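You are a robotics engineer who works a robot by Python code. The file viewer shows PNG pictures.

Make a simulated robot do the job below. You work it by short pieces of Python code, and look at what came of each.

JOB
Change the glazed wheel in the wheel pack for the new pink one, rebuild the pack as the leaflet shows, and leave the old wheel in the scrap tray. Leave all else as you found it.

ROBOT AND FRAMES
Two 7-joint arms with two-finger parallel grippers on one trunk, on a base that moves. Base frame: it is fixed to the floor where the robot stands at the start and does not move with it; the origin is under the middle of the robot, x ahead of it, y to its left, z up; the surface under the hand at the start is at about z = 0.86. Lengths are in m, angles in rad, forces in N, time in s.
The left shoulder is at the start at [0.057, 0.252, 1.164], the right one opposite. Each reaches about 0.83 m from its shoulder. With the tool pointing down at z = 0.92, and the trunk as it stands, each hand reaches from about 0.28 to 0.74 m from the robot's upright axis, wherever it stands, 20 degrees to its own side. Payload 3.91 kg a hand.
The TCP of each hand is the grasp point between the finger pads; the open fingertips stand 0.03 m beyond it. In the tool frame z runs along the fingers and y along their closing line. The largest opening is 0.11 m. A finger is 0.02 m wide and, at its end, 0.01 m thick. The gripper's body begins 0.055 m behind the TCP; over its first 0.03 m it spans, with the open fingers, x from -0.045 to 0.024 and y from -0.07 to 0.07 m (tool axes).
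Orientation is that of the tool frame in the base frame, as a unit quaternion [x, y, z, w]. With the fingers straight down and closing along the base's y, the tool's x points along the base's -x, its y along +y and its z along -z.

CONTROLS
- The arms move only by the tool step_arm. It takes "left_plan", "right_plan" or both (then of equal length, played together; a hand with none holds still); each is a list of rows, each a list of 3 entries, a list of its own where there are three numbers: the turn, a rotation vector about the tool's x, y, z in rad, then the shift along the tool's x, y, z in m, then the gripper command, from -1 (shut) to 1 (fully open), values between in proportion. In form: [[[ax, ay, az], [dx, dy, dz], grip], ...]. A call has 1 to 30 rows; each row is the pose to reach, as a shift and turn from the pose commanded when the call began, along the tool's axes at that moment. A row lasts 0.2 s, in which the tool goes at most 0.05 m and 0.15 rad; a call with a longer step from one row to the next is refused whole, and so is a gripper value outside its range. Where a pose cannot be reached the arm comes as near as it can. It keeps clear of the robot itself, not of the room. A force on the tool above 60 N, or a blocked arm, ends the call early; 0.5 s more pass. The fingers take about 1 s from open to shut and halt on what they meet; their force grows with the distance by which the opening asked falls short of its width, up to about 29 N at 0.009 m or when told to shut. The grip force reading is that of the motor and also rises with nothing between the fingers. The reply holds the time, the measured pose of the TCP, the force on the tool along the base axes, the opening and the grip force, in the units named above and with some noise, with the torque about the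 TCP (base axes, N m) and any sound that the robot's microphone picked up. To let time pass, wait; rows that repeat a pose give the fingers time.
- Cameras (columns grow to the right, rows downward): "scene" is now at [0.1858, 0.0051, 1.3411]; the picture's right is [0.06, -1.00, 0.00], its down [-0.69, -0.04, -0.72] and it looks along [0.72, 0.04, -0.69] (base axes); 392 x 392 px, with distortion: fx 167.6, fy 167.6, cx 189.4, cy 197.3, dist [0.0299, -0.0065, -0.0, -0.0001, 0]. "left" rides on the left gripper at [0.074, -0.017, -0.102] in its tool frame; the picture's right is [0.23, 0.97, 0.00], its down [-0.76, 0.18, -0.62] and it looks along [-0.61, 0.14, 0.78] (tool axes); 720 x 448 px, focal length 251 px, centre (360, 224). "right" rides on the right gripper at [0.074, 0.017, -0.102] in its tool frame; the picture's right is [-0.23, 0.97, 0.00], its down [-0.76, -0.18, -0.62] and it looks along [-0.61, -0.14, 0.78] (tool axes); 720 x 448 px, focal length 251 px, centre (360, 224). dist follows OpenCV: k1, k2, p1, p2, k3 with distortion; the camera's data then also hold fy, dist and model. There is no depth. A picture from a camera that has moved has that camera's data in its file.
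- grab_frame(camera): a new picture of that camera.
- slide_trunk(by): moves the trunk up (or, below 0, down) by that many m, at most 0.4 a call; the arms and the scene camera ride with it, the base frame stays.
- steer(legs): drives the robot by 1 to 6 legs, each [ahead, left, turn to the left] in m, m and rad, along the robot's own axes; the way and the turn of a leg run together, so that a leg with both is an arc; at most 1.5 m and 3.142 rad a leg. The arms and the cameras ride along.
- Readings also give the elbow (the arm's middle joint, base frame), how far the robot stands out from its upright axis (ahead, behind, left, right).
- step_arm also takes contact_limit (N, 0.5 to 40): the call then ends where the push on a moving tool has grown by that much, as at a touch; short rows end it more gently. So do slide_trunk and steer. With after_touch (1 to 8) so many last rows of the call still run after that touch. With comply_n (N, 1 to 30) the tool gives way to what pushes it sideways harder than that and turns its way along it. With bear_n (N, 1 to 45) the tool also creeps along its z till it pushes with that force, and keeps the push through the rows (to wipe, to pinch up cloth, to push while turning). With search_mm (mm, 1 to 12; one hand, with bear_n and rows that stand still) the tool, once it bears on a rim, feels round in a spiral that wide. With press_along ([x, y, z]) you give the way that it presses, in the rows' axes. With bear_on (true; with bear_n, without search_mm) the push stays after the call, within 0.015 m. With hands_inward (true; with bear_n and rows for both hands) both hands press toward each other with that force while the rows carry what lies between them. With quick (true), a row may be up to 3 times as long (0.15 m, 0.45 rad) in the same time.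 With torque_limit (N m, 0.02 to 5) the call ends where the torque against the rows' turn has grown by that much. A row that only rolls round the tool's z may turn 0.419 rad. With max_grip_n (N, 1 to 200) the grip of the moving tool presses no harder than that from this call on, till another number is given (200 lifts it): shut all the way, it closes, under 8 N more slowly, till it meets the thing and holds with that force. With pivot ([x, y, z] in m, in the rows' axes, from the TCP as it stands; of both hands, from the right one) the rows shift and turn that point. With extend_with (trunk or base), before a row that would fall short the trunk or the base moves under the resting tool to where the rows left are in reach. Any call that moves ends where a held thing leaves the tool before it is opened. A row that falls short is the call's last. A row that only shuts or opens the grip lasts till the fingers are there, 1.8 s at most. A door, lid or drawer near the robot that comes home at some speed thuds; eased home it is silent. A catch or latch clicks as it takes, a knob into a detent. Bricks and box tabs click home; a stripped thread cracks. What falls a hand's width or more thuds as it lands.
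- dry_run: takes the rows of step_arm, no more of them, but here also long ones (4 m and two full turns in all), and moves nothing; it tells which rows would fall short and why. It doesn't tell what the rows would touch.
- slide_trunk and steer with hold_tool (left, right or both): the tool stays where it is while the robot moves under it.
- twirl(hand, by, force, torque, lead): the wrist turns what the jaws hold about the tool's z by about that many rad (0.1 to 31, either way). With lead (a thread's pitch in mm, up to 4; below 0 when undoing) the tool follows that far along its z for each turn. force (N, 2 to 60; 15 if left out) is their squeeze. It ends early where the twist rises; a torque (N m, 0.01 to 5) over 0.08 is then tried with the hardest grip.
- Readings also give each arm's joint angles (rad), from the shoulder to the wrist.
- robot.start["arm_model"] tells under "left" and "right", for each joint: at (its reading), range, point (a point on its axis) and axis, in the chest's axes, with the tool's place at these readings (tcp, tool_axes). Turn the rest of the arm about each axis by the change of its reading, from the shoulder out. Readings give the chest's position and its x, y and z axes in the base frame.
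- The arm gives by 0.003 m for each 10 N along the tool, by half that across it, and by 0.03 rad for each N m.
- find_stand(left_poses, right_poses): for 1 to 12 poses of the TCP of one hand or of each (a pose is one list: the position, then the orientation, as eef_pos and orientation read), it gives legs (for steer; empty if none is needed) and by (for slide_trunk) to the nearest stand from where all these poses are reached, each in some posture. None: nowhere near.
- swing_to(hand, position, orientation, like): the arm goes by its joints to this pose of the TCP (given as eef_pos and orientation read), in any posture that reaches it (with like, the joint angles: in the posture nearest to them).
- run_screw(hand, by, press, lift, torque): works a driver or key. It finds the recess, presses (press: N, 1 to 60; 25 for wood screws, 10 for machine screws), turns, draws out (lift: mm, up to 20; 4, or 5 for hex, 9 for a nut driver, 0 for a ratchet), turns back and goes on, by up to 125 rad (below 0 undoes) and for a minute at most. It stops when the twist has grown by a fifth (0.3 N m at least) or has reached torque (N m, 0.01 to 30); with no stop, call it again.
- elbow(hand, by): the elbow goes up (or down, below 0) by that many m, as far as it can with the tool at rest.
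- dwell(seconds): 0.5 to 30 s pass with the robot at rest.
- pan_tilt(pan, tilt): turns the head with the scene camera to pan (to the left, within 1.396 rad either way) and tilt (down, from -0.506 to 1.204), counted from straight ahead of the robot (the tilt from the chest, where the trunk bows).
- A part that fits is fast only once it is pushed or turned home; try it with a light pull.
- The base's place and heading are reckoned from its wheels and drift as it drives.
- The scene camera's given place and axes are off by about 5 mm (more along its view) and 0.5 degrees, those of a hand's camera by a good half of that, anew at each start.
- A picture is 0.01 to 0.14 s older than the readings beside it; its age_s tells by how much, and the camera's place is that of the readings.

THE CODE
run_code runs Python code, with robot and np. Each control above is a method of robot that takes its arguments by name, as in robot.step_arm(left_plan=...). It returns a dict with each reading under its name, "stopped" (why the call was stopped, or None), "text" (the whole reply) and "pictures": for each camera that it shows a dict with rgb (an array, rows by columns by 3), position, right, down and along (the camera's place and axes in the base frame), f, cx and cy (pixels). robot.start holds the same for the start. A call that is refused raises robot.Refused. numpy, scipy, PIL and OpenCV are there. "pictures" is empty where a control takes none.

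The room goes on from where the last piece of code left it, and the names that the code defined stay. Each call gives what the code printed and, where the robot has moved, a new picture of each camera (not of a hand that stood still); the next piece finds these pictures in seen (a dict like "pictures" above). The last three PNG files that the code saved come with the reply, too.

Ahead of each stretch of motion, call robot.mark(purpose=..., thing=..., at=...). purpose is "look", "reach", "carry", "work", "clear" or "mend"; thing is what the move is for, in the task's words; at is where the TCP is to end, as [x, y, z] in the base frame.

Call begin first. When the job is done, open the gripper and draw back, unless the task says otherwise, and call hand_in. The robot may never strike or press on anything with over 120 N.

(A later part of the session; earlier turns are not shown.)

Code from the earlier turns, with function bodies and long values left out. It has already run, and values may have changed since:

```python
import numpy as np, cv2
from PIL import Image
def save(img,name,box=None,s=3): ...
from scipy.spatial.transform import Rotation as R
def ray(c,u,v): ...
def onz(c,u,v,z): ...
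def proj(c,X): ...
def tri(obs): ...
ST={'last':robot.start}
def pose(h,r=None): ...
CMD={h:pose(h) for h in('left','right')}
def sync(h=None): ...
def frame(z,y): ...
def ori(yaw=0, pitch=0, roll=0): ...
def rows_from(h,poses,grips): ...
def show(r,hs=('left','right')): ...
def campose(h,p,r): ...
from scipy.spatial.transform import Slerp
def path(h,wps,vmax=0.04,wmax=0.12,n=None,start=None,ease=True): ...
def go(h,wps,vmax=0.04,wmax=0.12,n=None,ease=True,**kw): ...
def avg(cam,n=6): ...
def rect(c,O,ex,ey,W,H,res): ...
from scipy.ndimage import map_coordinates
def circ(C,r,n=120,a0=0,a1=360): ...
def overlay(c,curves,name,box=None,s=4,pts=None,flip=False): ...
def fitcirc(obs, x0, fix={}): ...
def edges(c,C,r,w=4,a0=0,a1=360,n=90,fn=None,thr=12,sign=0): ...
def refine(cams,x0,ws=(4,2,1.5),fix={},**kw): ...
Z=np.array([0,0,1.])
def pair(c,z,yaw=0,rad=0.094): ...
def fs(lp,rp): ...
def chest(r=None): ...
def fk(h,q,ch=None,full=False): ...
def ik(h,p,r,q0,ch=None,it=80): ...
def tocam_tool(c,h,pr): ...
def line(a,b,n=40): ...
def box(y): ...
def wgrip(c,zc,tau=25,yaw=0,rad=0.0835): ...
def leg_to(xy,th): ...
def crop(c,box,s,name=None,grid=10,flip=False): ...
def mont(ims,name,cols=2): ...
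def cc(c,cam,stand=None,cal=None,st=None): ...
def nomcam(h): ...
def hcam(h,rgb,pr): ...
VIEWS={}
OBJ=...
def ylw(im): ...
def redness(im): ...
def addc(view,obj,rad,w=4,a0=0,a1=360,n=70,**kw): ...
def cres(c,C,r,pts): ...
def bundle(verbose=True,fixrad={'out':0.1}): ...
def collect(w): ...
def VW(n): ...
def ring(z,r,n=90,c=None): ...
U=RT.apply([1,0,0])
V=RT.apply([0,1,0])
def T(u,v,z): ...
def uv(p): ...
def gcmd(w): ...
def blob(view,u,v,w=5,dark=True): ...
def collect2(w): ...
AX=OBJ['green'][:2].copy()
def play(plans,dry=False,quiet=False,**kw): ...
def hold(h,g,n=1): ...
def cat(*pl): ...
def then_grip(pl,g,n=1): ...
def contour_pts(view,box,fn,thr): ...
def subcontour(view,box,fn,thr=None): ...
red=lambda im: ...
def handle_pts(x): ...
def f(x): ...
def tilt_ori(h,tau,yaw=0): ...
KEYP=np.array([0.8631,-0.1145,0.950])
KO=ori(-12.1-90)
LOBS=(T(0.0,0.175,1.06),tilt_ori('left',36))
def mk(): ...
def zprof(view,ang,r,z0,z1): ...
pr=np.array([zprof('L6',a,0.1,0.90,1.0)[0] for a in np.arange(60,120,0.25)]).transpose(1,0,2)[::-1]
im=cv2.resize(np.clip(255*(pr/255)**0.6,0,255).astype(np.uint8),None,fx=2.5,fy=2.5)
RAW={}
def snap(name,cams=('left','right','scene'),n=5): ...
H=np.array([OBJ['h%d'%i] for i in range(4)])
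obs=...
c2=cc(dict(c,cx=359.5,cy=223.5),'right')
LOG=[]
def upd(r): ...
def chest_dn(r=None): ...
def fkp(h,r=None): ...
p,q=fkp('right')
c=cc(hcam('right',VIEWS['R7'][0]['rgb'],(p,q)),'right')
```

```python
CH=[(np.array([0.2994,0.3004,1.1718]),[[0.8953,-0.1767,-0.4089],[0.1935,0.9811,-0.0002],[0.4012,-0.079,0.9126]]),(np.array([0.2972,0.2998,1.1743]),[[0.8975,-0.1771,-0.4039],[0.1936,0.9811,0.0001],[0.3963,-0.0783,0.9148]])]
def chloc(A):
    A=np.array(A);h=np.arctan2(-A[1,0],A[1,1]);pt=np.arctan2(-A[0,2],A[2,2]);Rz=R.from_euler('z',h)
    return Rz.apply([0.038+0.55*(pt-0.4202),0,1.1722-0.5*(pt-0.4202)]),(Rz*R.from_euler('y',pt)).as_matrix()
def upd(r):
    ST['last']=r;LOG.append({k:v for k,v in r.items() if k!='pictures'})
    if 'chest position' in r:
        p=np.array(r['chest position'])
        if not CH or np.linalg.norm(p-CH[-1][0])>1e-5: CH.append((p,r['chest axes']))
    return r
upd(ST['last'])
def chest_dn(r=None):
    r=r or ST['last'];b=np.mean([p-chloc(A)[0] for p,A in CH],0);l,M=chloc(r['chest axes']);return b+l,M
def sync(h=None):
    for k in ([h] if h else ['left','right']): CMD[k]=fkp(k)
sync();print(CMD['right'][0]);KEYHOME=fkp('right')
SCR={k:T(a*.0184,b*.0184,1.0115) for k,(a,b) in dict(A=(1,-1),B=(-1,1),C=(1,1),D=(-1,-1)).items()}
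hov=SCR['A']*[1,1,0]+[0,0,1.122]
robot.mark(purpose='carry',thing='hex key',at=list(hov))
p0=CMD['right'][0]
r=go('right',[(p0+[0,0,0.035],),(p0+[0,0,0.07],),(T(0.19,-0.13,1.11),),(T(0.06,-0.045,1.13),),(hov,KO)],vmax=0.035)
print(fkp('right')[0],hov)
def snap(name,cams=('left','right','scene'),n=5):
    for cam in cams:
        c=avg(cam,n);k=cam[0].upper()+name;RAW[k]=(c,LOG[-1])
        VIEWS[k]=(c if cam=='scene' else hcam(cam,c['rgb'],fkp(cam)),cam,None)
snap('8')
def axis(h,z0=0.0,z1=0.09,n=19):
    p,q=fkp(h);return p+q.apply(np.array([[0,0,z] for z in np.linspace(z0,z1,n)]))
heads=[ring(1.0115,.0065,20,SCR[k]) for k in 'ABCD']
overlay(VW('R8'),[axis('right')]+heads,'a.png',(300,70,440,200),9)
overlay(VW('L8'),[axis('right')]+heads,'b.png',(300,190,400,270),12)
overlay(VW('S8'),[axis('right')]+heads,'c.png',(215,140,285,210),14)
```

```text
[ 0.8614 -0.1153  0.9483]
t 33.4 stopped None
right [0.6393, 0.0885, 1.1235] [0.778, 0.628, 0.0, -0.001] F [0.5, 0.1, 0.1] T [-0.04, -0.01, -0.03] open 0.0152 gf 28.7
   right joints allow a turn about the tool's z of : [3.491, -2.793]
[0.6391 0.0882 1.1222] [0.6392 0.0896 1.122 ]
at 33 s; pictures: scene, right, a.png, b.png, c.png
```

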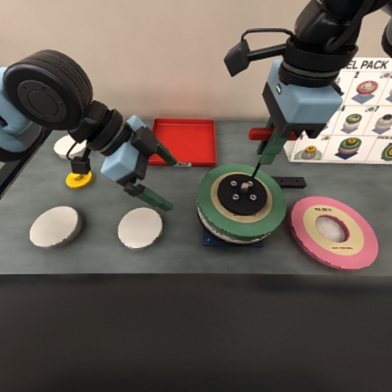

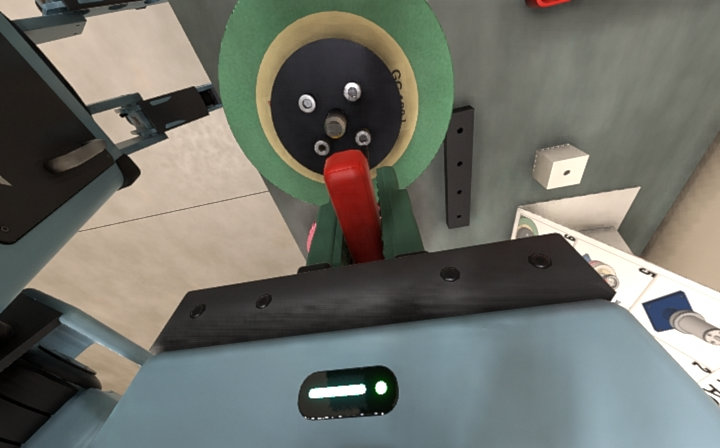

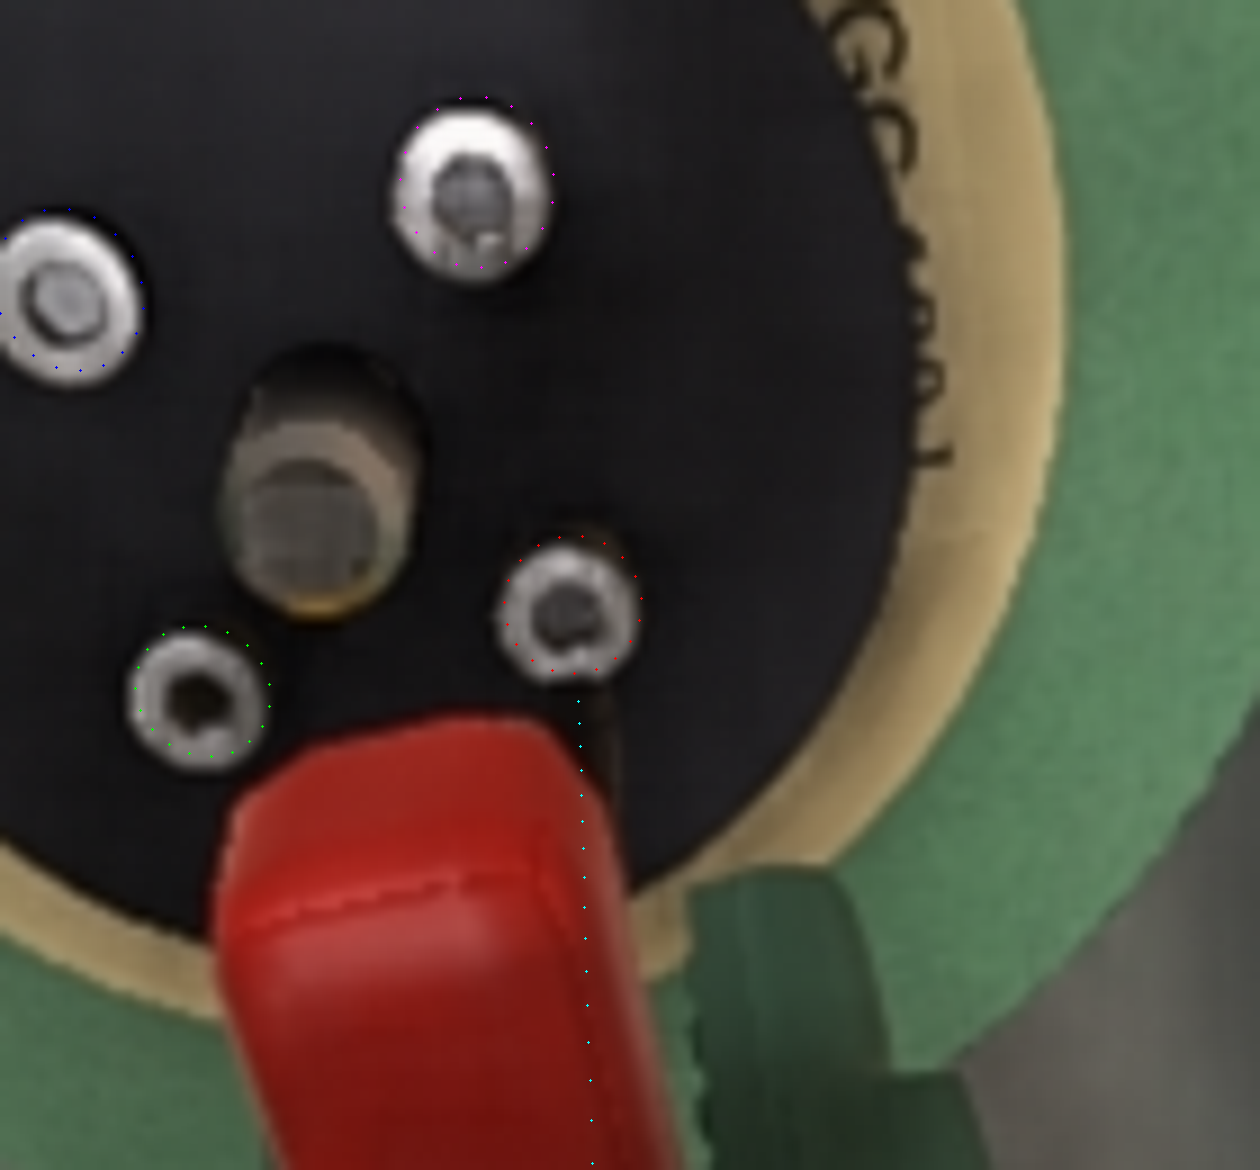

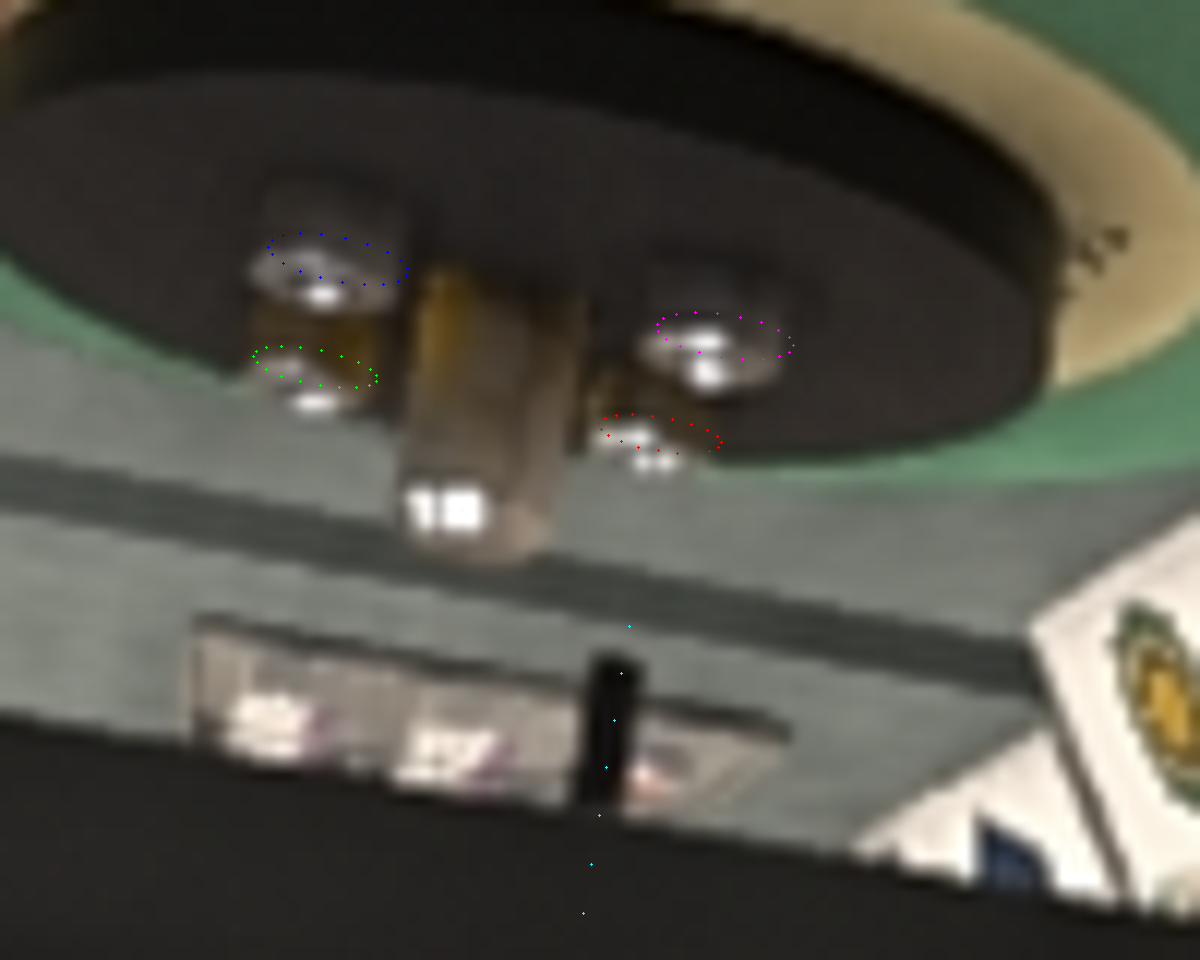

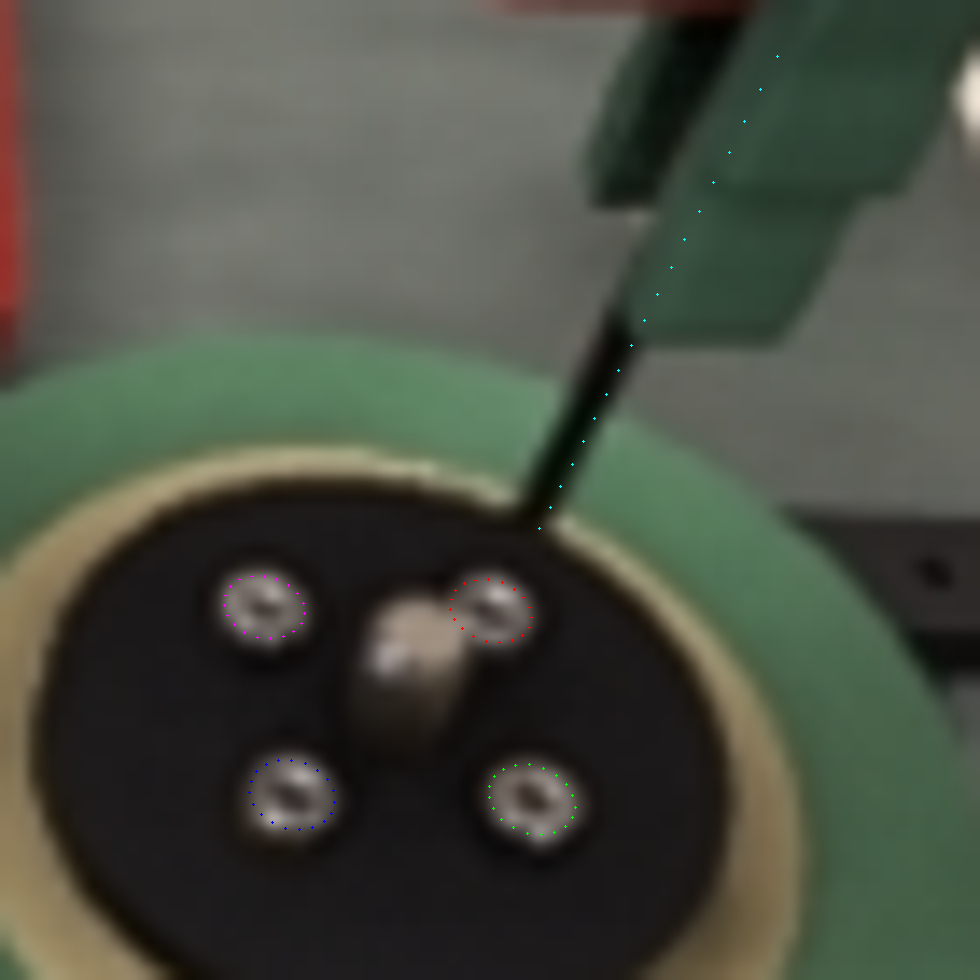

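```python
def headpos(view,guess,z=1.0115,r=0.0063):
    c=VW(view);x=np.array([guess[0],guess[1],z,r])
    for w in(4,2):
        p=edges(c,x[:3],x[3],w,0,360,40,fn=lambda im:im.mean(2),sign=-1);x,e=fitcirc([(c,p)],x,{2:z})
    return x,e
for k in 'ABCD':
    x,e=headpos('R8',SCR[k]);print(k,x,round(e,2),(x[:2]-SCR[k][:2])*1000)
print(refine([(VW('R8'),-10,230)],[*AX,0.9919,0.0702],fix={3:0.07025},fn=lambda im:im[...,0],sign=-1),AX)
print(refine([(VW('S8'),20,300)],[*AX,0.9919,0.0702],fix={3:0.07025},fn=lambda im:im[...,0],sign=-1))
print(refine([(VW('L8'),-20,200)],[*AX,0.9919,0.0702],fix={3:0.07025},fn=lambda im:im[...,0],sign=-1))
g=VIEWS['S8'][0]['rgb'].astype(float).mean(2);p,q=fkp('right')
for row in(165,167,169,171,173):
    seg=g[row,248:264];d=np.clip(np.median(np.r_[seg[:2],seg[-2:]])-seg-25,0,None);u_=248+(d*np.arange(16)).sum()/d.sum()
    o,dv=ray(VW('S8'),u_,row);o=q.inv().apply(o-p);dv=q.inv().apply(dv);print(row,round(u_,2),o+dv*(-o[1]/dv[1]))
```

```text
A [0.6383 0.0889 1.0115 0.0064] 0.14 [-0.8901 -0.7461]
B [0.6101 0.1328 1.0115 0.0065] 0.06 [-1.067  -0.6221]
C [0.6461 0.1248 1.0115 0.0064] 0.09 [-1.0225 -0.7418]
D [0.6022 0.0968 1.0115 0.0066] 0.09 [-1.1256 -0.7104]
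(array([0.6243, 0.1108, 0.9922, 0.0703]), np.float64(0.05), [90]) [0.6252 0.1115]
(array([0.6246, 0.1119, 0.9931, 0.0703]), np.float64(0.11), [90])
(array([0.6239, 0.1099, 0.9939, 0.0703]), np.float64(0.11), [89])
165 258.25 [0.0019 0.     0.0523]
167 257.29 [0.0018 0.     0.058 ]
169 256.25 [0.0019 0.     0.0638]
171 255.17 [0.0021 0.     0.0699]
173 254.25 [0.0019 0.     0.0761]
at 33 s; pictures: none, as the robot has not moved
```

```python
AX=np.array([0.6243,0.1108])
SCR={k:T(a*.0184,b*.0184,1.012) for k,(a,b) in dict(A=(1,-1),B=(-1,1),C=(1,1),D=(-1,-1)).items()}
TIP=np.array([0.0019,0,0.088])
def tip(): 
    p,q=fkp('right');return p+q.apply(TIP)
def over(k,dz,o=None): 
    o=o or KO;return SCR[k]+[0,0,dz]-o.apply(TIP)
tp=over('A',0.005)
robot.mark(purpose='reach',thing='screw 1 of the flange',at=list(tp))
r=go('right',[(tp,KO)],vmax=0.008)
print('tip err',tip()-SCR['A'])
robot.mark(purpose='work',thing='screw 1 of the flange',at=list(tp))
r=upd(robot.run_screw(hand='right',by=-25,press=10,lift=5));sync();print(r['text'])
print('tip',tip()-SCR['A'])
snap('9')
def look_screws(n,name='a.png'):
    heads=[ring(1.012,.0065,20,SCR[k]) for k in 'ABCD'];p,q=fkp('right');ax=np.array([p+q.apply(TIP-[0,0,d]) for d in np.arange(0,0.05,0.005)])
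    mont([overlay(VW('L'+n),[ax]+heads,None,(305,190,385,265),9,flip=True),overlay(VW('R'+n),[ax]+heads,None,(290,70,430,200),5)],name)
look_screws('9')
```

```text
t 34.8 stopped None
right [0.6375, 0.0871, 1.1049] [0.776, 0.631, 0.001, 0.0] F [0.2, -0.7, -0.7] T [-0.03, 0.0, -0.01] open 0.0152 gf 28.7
   right joints allow a turn about the tool's z of : [3.491, -2.793]
tip err [-0.0006  0.0007  0.0051]
t: 93.4
left_eef_pos: [0.6599, 0.2824, 1.0582]
left_orientation: [0.742, 0.597, -0.238, 0.19]
left_force: [0.7, 0.7, 1.2]
left_torque: [-0.02, -0.04, 0.02]
left_opening: 0.1087
left_finger_force: 0.0
left_joint angles: [1.962, 0.747, -1.353, 2.155, 1.773, -1.136, -0.192]
left_elbow: [0.669, 0.6921, 1.1588]
right_eef_pos: [0.6382, 0.0898, 1.1048]
right_orientation: [-0.189, 0.982, 0.001, 0.012]
right_force: [0.1, 0.1, -0.4]
right_torque: [-0.02, -0.02, 0.0]
right_opening: 0.0152
right_finger_force: 28.7
right_joint angles: [2.094, 0.639, -1.253, 2.025, -1.347, 1.855, -2.285]
right_elbow: [0.5102, -0.1776, 1.1975]
trunk travel left (down, up): [-0.421, 0.093]
robot x, y, heading: [0.2636, 0.3098, -0.197]
stands out: [0.466, 0.281, 0.526, 0.498]
chest position: [0.3, 0.2999, 1.1694]
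chest axes: [[0.8933, -0.1763, -0.4135], [0.1936, 0.9811, 0.0], [0.4057, -0.0801, 0.9105]]
head pan, tilt: [0.002, 0.998]
turned: -14.765
tip [0.0013 0.0007 0.0047]
at 93 s; pictures: scene, right, a.png
```

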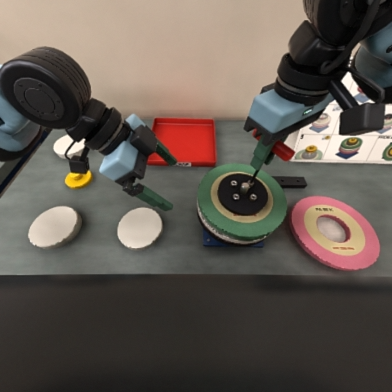

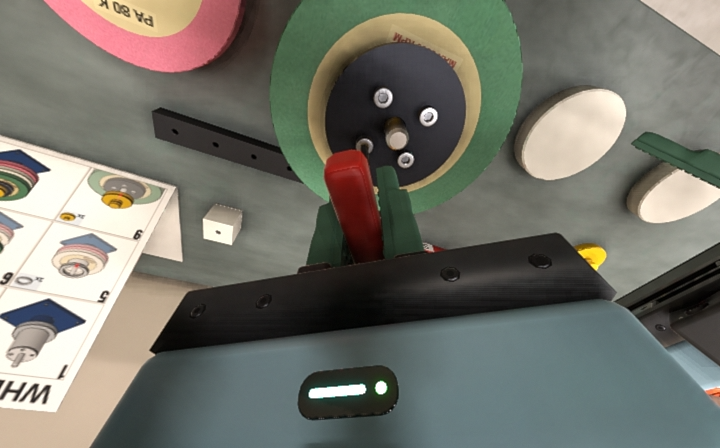

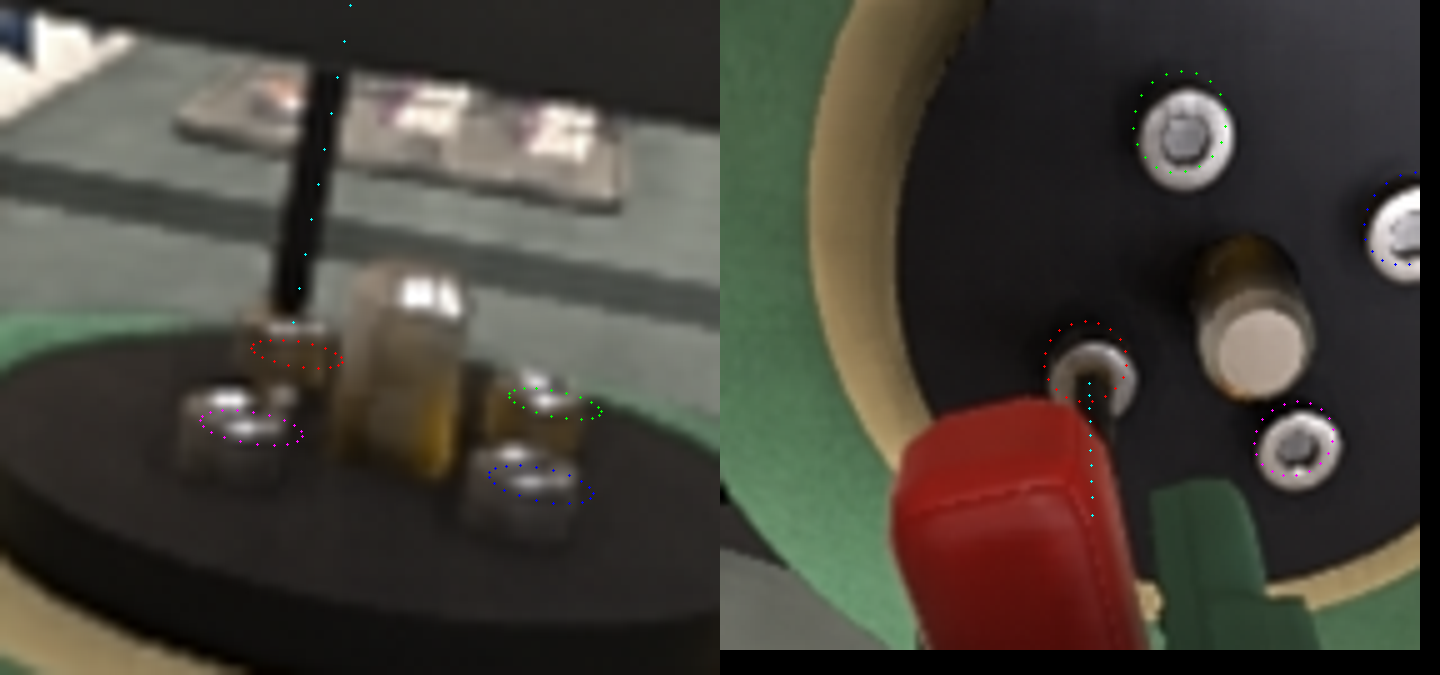

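```python
D=np.array([[np.arctan2(-A[0][2],A[2][2]),p@U,p@V,p[2]] for p,A in CH]);print(D)
print({k:v for k,v in LOG[-1].items() if k not in('text',) and not k.startswith('left') and not k.startswith('right')})
for v in('R9','L9'): print(refine([(VW(v),90,280) if v=='R9' else (VW(v),-20,200)],[*AX,0.9922,0.0702],fix={3:0.07025},fn=lambda im:im[...,0],sign=-1))
for h in('left','right'): print(h,fkp(h)[0]-pose(h)[0],(fkp(h)[1]*pose(h)[1].inv()).as_rotvec())
```

```text
[[0.4212 0.2285 0.3573 1.1718]
 [0.4158 0.2265 0.3562 1.1743]
 [0.4219 0.228  0.3566 1.1702]
 [0.4216 0.2279 0.3566 1.1704]
 [0.4263 0.2292 0.3569 1.1694]]
{'stopped': None, 't': 93.4, 'trunk travel left (down, up)': [-0.421, 0.093], 'robot x, y, heading': [0.2636, 0.3098, -0.197], 'stands out': [0.466, 0.281, 0.526, 0.498], 'chest position': [0.3, 0.2999, 1.1694], 'chest axes': [[0.8933, -0.1763, -0.4135], [0.1936, 0.9811, 0.0], [0.4057, -0.0801, 0.9105]], 'head pan, tilt': [0.002, 0.998], 'turned': -14.765}
(array([0.6266, 0.1123, 0.9921, 0.0703]), np.float64(0.04), [90])
(array([0.6265, 0.1099, 0.994 , 0.0703]), np.float64(0.1), [89])
left [ 0.0017 -0.0004  0.0012] [-0.0019  0.0012  0.0024]
right [ 0.0013 -0.0002 -0.    ] [ 0.0015  0.0006 -0.0018]
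at 93 s; pictures: none, as the robot has not moved
```

```python
def chloc(A):
    A=np.array(A);h=np.arctan2(-A[1,0],A[1,1]);pt=np.arctan2(-A[0,2],A[2,2]);Rz=R.from_euler('z',h)
    return Rz.apply([0.038+0.26*(pt-0.4202),0,1.1722-0.47*(pt-0.4202)]),(Rz*R.from_euler('y',pt)).as_matrix()
sync()
def axfit(cam='right',z=0.9922,arcs=None):
    # pack axis as this camera sees it, in the present estimate's frame
    c=cc(hcam(cam,avg(cam,3)['rgb'],fkp(cam)),cam)
    x,e,n=refine([c],[*AX,z,0.07025],fix={3:0.07025},fn=lambda im:im[...,0],sign=-1,thr=25);return x[:3],e,n
print(axfit(),axfit('left'))
RISE={k:0.0 for k in 'ABCD'};TURN={k:0.0 for k in 'ABCD'};TURN['A']=-14.765
def upright(q):
    x=q.apply([1,0,0]);return ori(np.degrees(np.arctan2(-x[1],-x[0])))
def move_tip(target,o,vmax=0.02,wmax=0.14,via=[],**kw):
    # tip-centred motion
    p,q=CMD['right'];t0=p+q.apply(TIP)
    ps,gs=path('right',[(v,None) if not isinstance(v,tuple) else v for v in via]+[(target,o)],vmax,wmax,start=(t0,q))
    return play({'right':([(a-b.apply(TIP),b) for a,b in ps],gs)},**kw)
def screw(k,by,press=10,**kw):
    r=upd(robot.run_screw(hand='right',by=by,press=press,lift=5,**kw));sync()
    base={'text','pictures','trunk travel left (down, up)','robot x, y, heading','stands out','chest position','chest axes','head pan, tilt'}
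    print({a:b for a,b in r.items() if a not in base and not a.startswith('left') and not a.startswith('right_')},r['right_joint angles'][6],r['right_force'],r['right_opening'])
    TURN[k]+=r.get('turned',0) or 0;print(k,'turned',TURN[k],'tip',tip()-SCR[k]);return r
rise=lambda k:-TURN[k]/2/np.pi*0.00125
o=upright(CMD['right'][1])
r=move_tip(SCR['A']+[0,0,rise('A')+0.005],o,quiet=True);print(tip()-SCR['A'])
r=screw('A',-40)
snap('10');look_screws('10')
```

```text
(array([0.6252, 0.1126, 0.9921]), np.float64(0.05), [72]) (array([0.6252, 0.1103, 0.9942]), np.float64(0.13), [59])
[0.0002 0.0002 0.008 ]
{'stopped': None, 't': 148.4, 'turned': -10.018} -2.342 [-0.8, 0.1, -1.1] 0.0152
A turned -24.783 tip [0.0008 0.0007 0.0086]
at 148 s; pictures: scene, right, a.png
```

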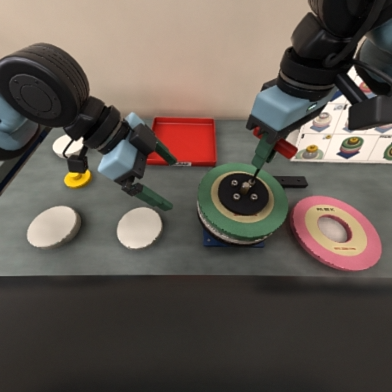

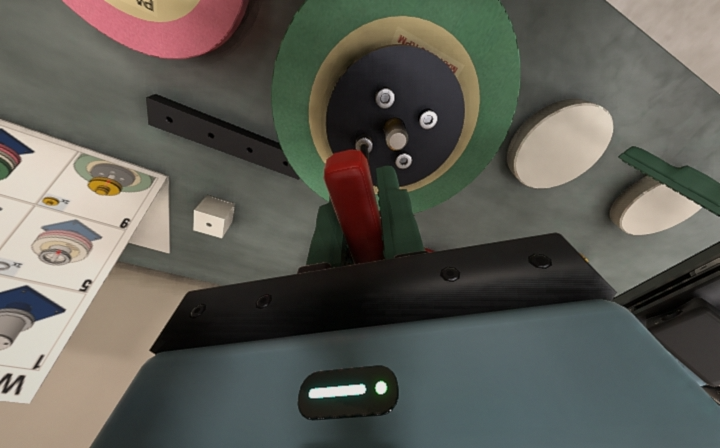

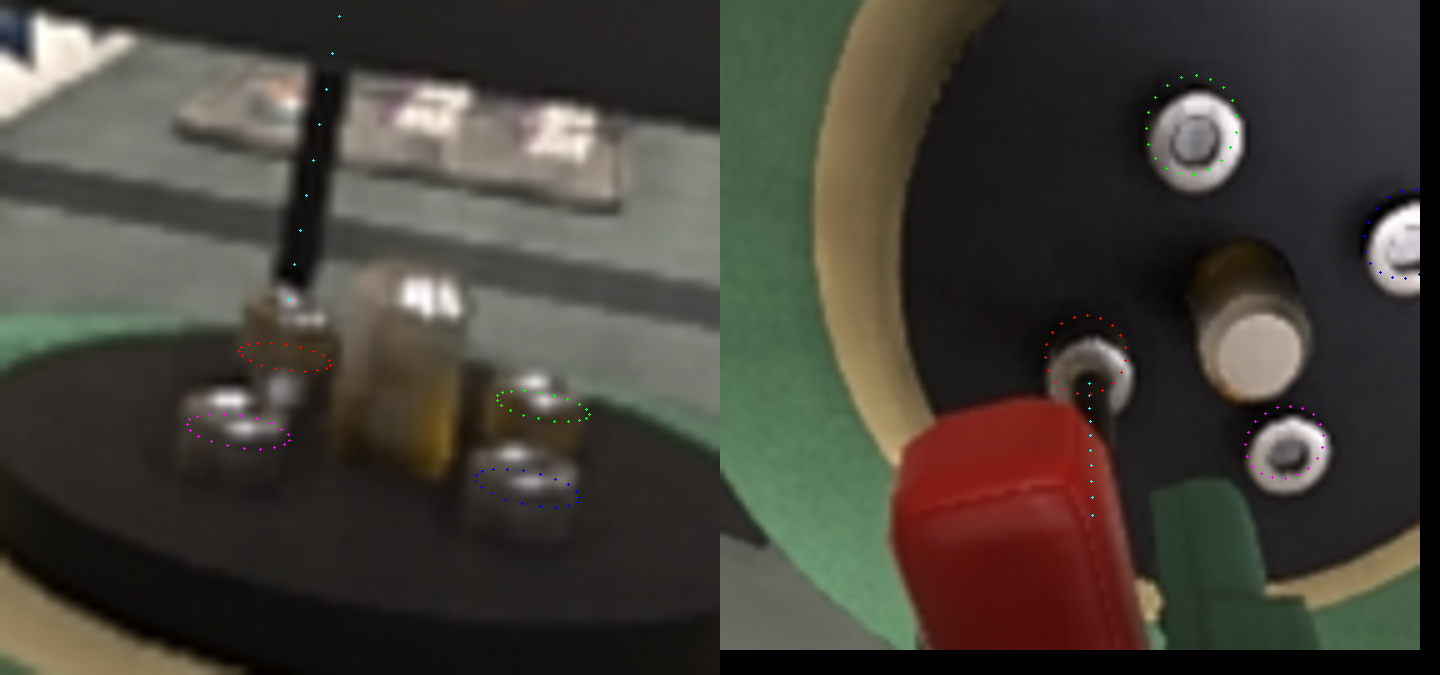

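```python
def side(view,k,dv=0):
    # rectified view on the upright plane through screw k
    return rect(VW(view),SCR[k]*[1,1,0]+[0,0,1.035]+0.015*U,-U,-Z,0.03,0.04,0.00008)
def sides(views,k,name='a.png'):
    ims=[]
    for v in views:
        im=side(v,k);im=np.clip(255*(im/255.)**0.7,0,255).astype(np.uint8)
        for z in np.arange(1.000,1.035,0.002):
            y=int((1.035-z)/0.00008);cv2.line(im,(0,y),(20,y),(0,255,255),1);cv2.putText(im,'%.3f'%z,(22,y+4),0,0.4,(0,255,255),1)
        ims.append(im)
    mont(ims,name,min(4,len(ims)))
sides(['L8','L9','L10'],'A')
print(ST['last']['chest position'],ST['last']['trunk travel left (down, up)'],axfit(),axfit('left'))
```

```text
[0.3013, 0.2984, 1.1673] [-0.42, 0.095] (array([0.6262, 0.112 , 0.9932]), np.float64(0.06), [70]) (array([0.6249, 0.1098, 0.9947]), np.float64(0.09), [59])
at 148 s; pictures: a.png
```

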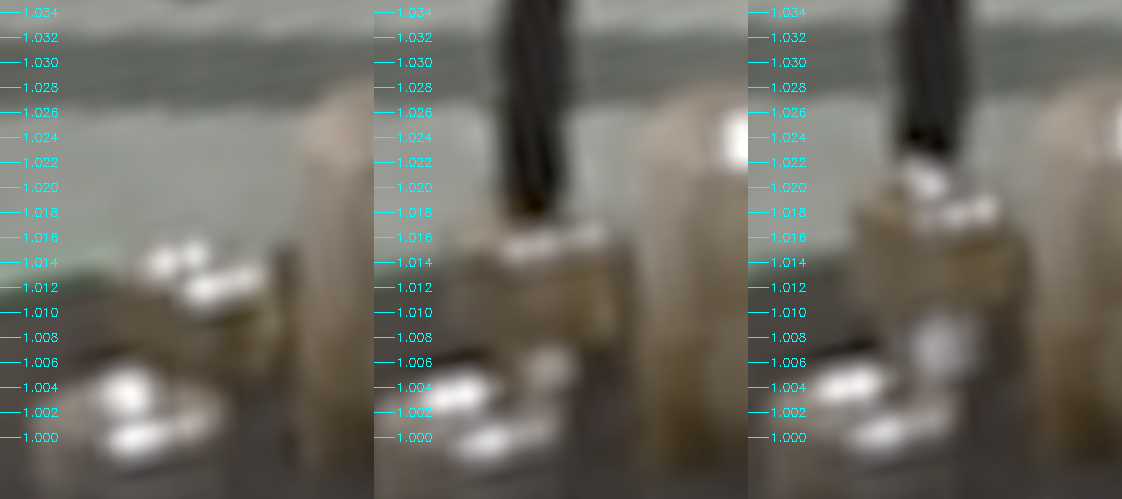

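```python
def fix_ax():
    x,e,n=axfit();return np.r_[x[:2]-AX,x[2]-0.9922]
d=fix_ax();o=upright(CMD['right'][1])
r=move_tip(SCR['A']+d+[0,0,0.0055+0.005],o,quiet=True);print(tip()-SCR['A']-d)
r=screw('A',-10)
snap('11');sides(['L8','L9','L10','L11'],'A')
```

```text
[-0.0001  0.0004  0.0108]
{'stopped': None, 't': 212.8, 'turned': -5.603} -2.468 [-0.2, -0.3, -1.0] 0.0152
A turned -30.386000000000003 tip [0.0006 0.0001 0.0119]
at 213 s; pictures: scene, right, a.png
```

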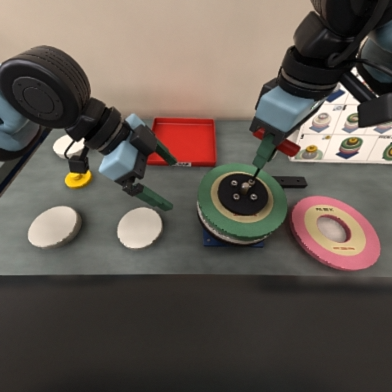

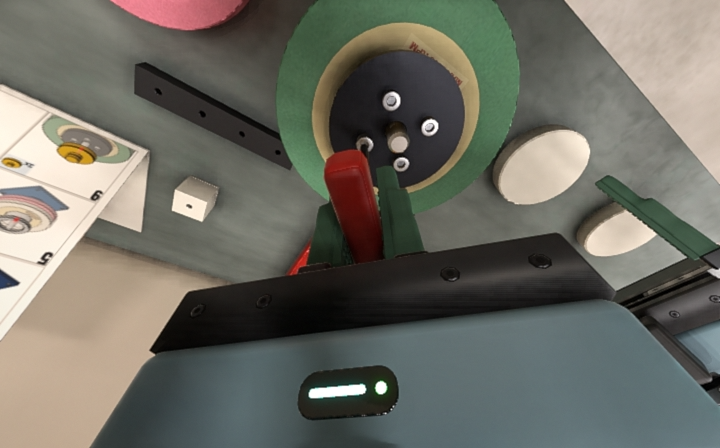

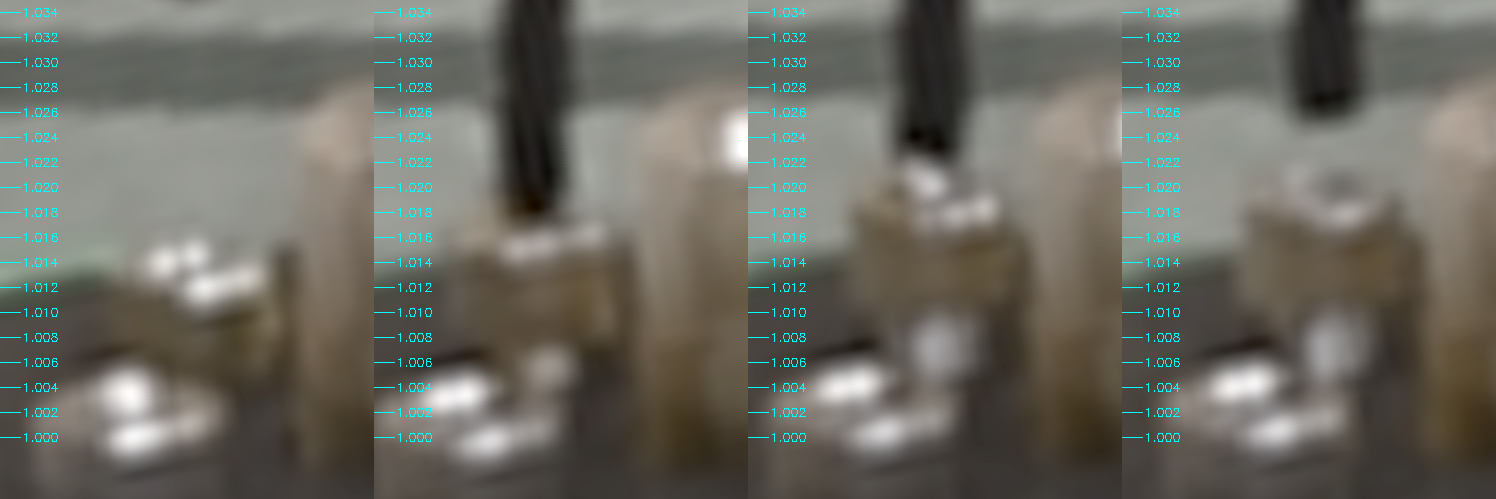

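```python
def to_screw(k,h,o=None,z=1.036,label=None):
    o=o or KO;t=tip();d=fix_ax();tgt=SCR[k]+d*[1,1,0]+[0,0,h+0.005]
    if label: robot.mark(purpose='reach',thing=label,at=list(tgt-o.apply(TIP)))
    p,q=CMD['right']
    a=np.array([t[0],t[1],z]);b=np.array([tgt[0],tgt[1],z-0.004])
    ps,gs=path('right',[(a,None),((a+b)/2+[0,0,0.004],None),(b,None),(tgt,None)],0.012,0.14,start=(t,q))
    N=max(len(ps),int(np.ceil((q.inv()*o).magnitude()/0.13))+1)
    ps,gs=path('right',[(a,None),((a+b)/2+[0,0,0.004],None),(b,None),(tgt,None)],0.012,0.14,n=N,start=(t,q))
    sl=Slerp([0,1],R.concatenate([q,o]));rr=sl(np.minimum(1,np.arange(1,N+1)/(N-1)))
    r=play({'right':([(ps[i][0]-rr[i].apply(TIP),rr[i]) for i in range(N)],gs)},quiet=True)
    d=fix_ax();e=tip()-SCR[k]-d;print('tip over',k,e,r['stopped'])
    if np.linalg.norm(e[:2])>0.0012:
        move_tip(SCR[k]+d+[0,0,h+0.005],o,quiet=True);print(' ->',tip()-SCR[k]-fix_ax())
    if label: robot.mark(purpose='work',thing=label,at=list(tgt-o.apply(TIP)))
to_screw('B',0,label='screw 2 of the flange')
r=screw('B',-30)
snap('12');sides(['L11','L12'],'B')
```

```text
tip over B [0.0023 0.0024 0.0036] None
 -> [-0.0004 -0.0001  0.0053]
{'stopped': None, 't': 278.3, 'turned': -15.132} -2.344 [-0.2, 0.2, -0.4] 0.0152
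B turned -15.132 tip [0.0003 0.0011 0.005 ]
at 278 s; pictures: scene, right, a.png
```

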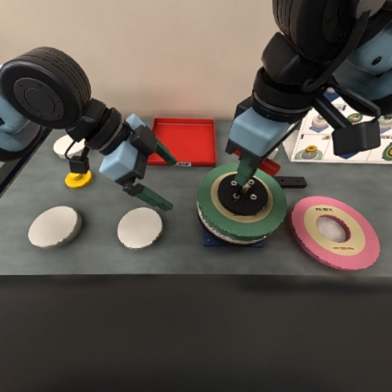

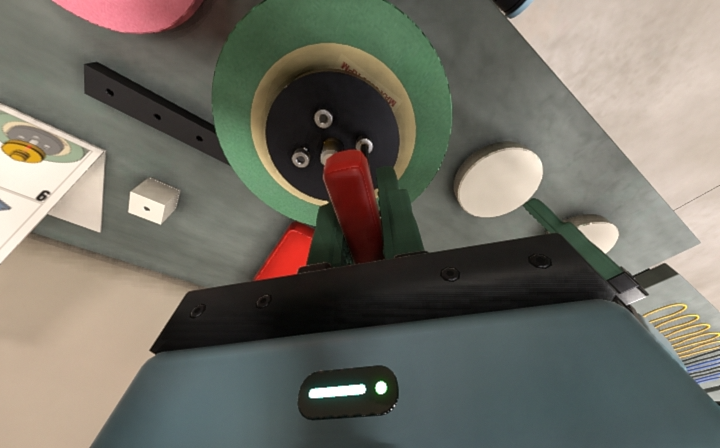

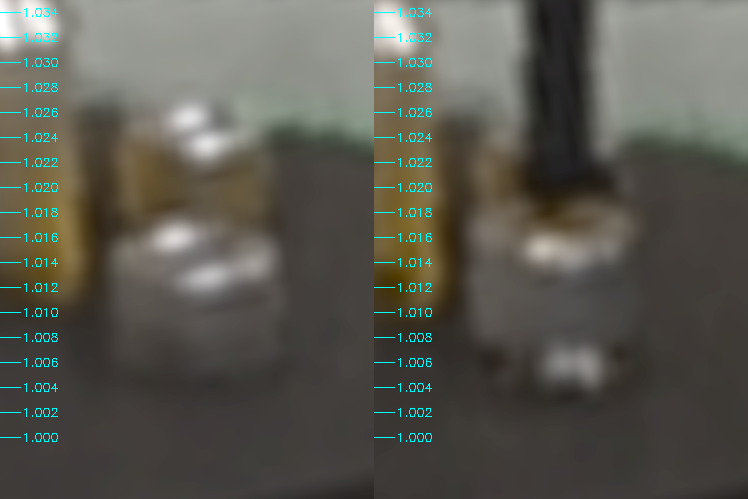

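```python
def again(k,h,o=None):
    o=o or KO;d=fix_ax()
    move_tip(SCR[k]+d*[1,1,0]+[0,0,h+0.005],o,quiet=True)
    d=fix_ax();e=tip()-SCR[k]-d;print('tip over',k,e)
    if np.linalg.norm(e[:2])>0.0013:
        move_tip(SCR[k]+d+[0,0,h+0.005],o,quiet=True);print(' ->',tip()-SCR[k]-fix_ax())
again('B',0.003)
r=screw('B',-15)
snap('13');sides(['L11','L12','L13'],'B')
```

```text
tip over B [0.0019 0.0028 0.0078]
 -> [-0.0007 -0.0006  0.0084]
{'stopped': None, 't': 336.4, 'turned': -14.085} -2.334 [0.8, -0.6, -0.9] 0.0152
B turned -29.217 tip [0.0006 0.0018 0.0068]
at 336 s; pictures: scene, a.png
```

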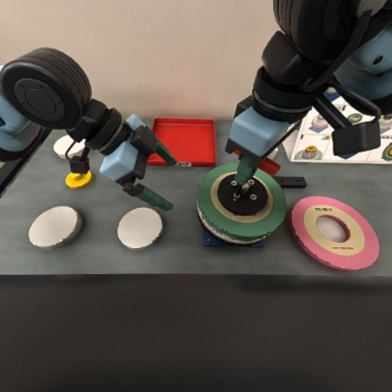

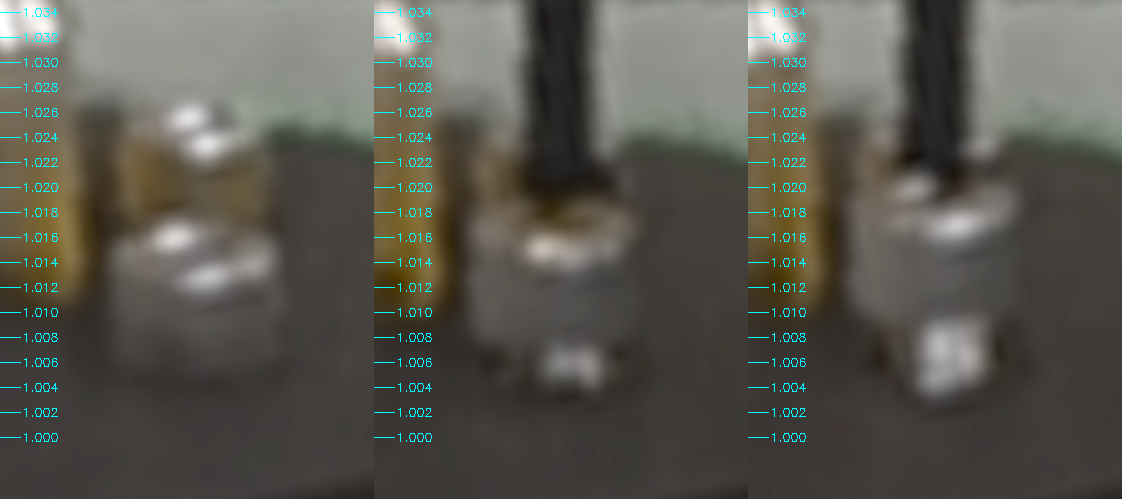

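```python
FF=np.array([-0.0021,-0.0026,0.0])
def to_screw(k,h,o=None,z=1.036,label=None,ff=FF):
    o=o or KO;t=tip();d=fix_ax();tgt=SCR[k]+d*[1,1,0]+[0,0,h+0.0055]+ff
    if label: robot.mark(purpose='reach',thing=label,at=list(tgt-o.apply(TIP)))
    p,q=CMD['right']
    a=np.array([t[0],t[1],z]);b=np.array([tgt[0],tgt[1],z-0.004]);W=[(a,None),((a+b)/2+[0,0,0.004],None),(b,None),(tgt,None)]
    ps,gs=path('right',W,0.012,0.14,start=(t,q))
    N=max(len(ps),int(np.ceil((q.inv()*o).magnitude()/0.13))+1)
    ps,gs=path('right',W,0.012,0.14,n=N,start=(t,q))
    sl=Slerp([0,1],R.concatenate([q,o]));rr=sl(np.minimum(1,np.arange(1,N+1)/(N-1)))
    r=play({'right':([(ps[i][0]-rr[i].apply(TIP),rr[i]) for i in range(N)],gs)},quiet=True)
    d=fix_ax();e=tip()-SCR[k]-d;print('tip over',k,e,r['stopped'])
    if np.linalg.norm(e[:2])>0.0014:
        move_tip(SCR[k]+d+[0,0,h+0.005],o,quiet=True);print(' ->',tip()-SCR[k]-fix_ax())
    if label: robot.mark(purpose='work',thing=label,at=list(tgt-o.apply(TIP)))
def again(k,h,o=None,ff=FF):
    o=o or KO;d=fix_ax()
    move_tip(SCR[k]+d*[1,1,0]+[0,0,h+0.005]+ff,o,quiet=True)
    d=fix_ax();e=tip()-SCR[k]-d;print('tip over',k,e)
    if np.linalg.norm(e[:2])>0.0014:
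        move_tip(SCR[k]+d+[0,0,h+0.005],o,quiet=True);print(' ->',tip()-SCR[k]-fix_ax())
to_screw('C',0,label='screw 3 of the flange')
r=screw('C',-30);snap('14')
if r['stopped'] is None and r['turned']<-8:
    again('C',rise('C'));r=screw('C',-20)
snap('15');sides(['L13','L14','L15'],'C')
```

```text
tip over C [-0.0007 -0.0013  0.0066] None
 -> [0.0011 0.0005 0.0035]
{'stopped': None, 't': 403.9, 'turned': -13.718} -2.217 [0.1, 0.7, -1.1] 0.0152
C turned -13.718 tip [-0.0001  0.0012  0.01  ]
tip over C [ 0.0001 -0.0003  0.0066]
{'stopped': None, 't': 461.1, 'turned': -14.067} -2.204 [0.0, -0.5, 0.2] 0.0152
C turned -27.785 tip [0.0012 0.0018 0.0075]
at 461 s; pictures: scene, right, a.png
```

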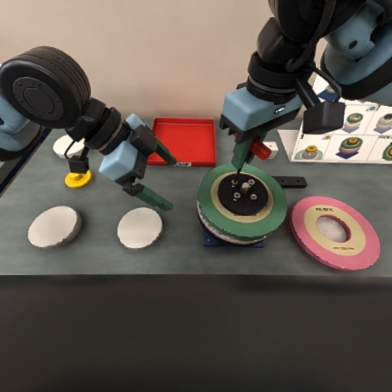

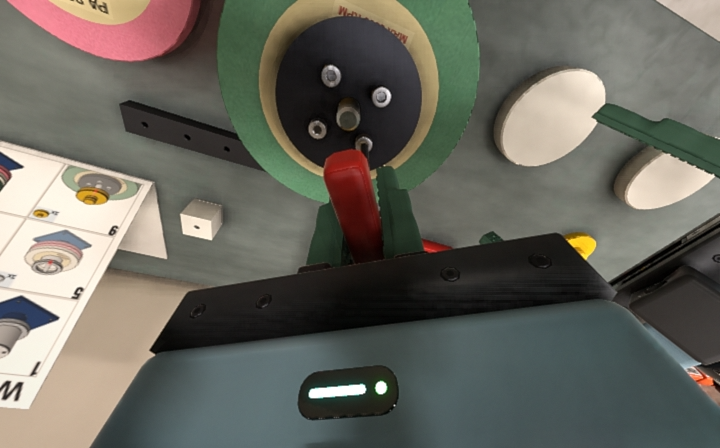

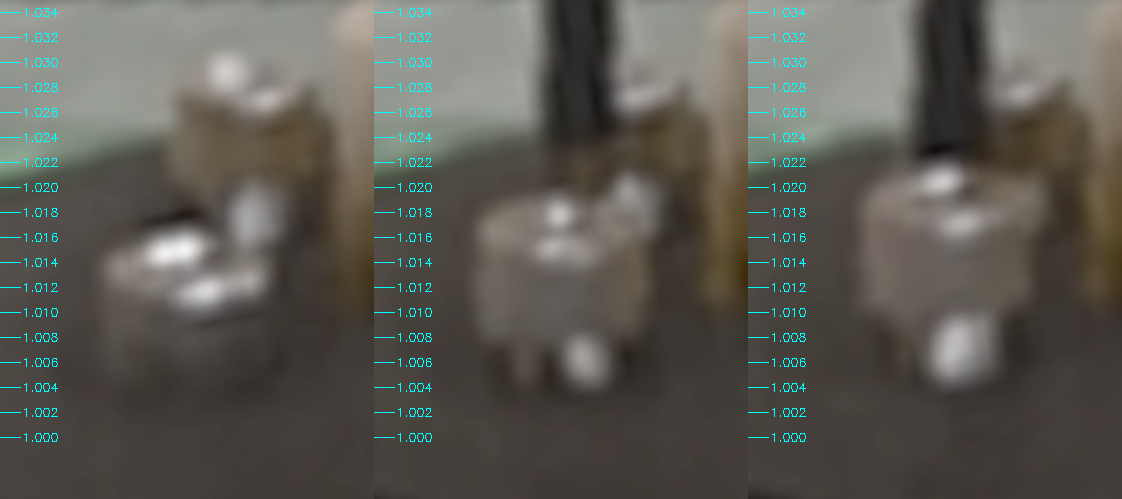

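```python
again('C',0.0053);r=screw('C',-9)
snap('16');sides(['L13','L14','L15','L16'],'C')
```

```text
tip over C [-0.0004 -0.0009  0.0095]
{'stopped': None, 't': 516.0, 'turned': -6.475} -2.379 [-0.7, -0.1, -0.4] 0.0152
C turned -34.26 tip [0.0002 0.0031 0.0112]
at 516 s; pictures: scene, right, a.png
```

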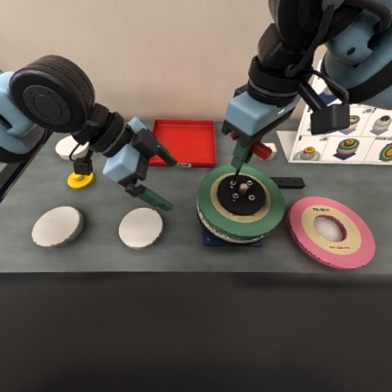

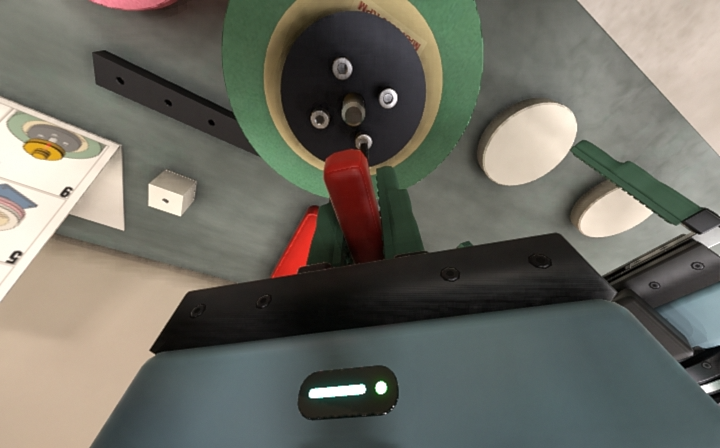

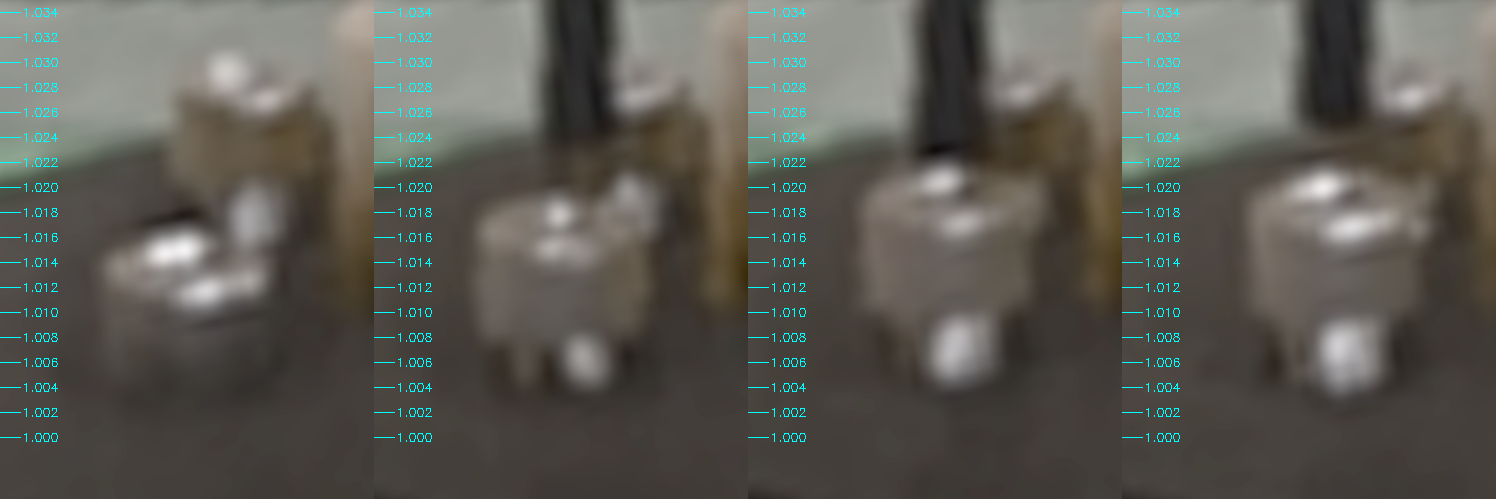

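```python
to_screw('D',0,label='screw 4 of the flange',ff=FF*0.6)
r=screw('D',-30);snap('17')
if r['stopped'] is None and r['turned']<-8:
    again('D',rise('D'));r=screw('D',-29-TURN['D'])
snap('18');sides(['L16','L17','L18'],'D')
```

```text
tip over D [ 0.0002 -0.0004  0.0053] None
{'stopped': None, 't': 584.5, 'turned': -15.097} -2.405 [1.0, -0.3, -0.6] 0.0152
D turned -15.097 tip [-0.0002  0.0029  0.0053]
tip over D [-0.     -0.0002  0.0074]
{'stopped': None, 't': 643.1, 'turned': -13.195} -2.26 [-0.5, 0.5, -0.4] 0.0152
D turned -28.292 tip [0.0014 0.003  0.0062]
at 643 s; pictures: scene, right, a.png
```

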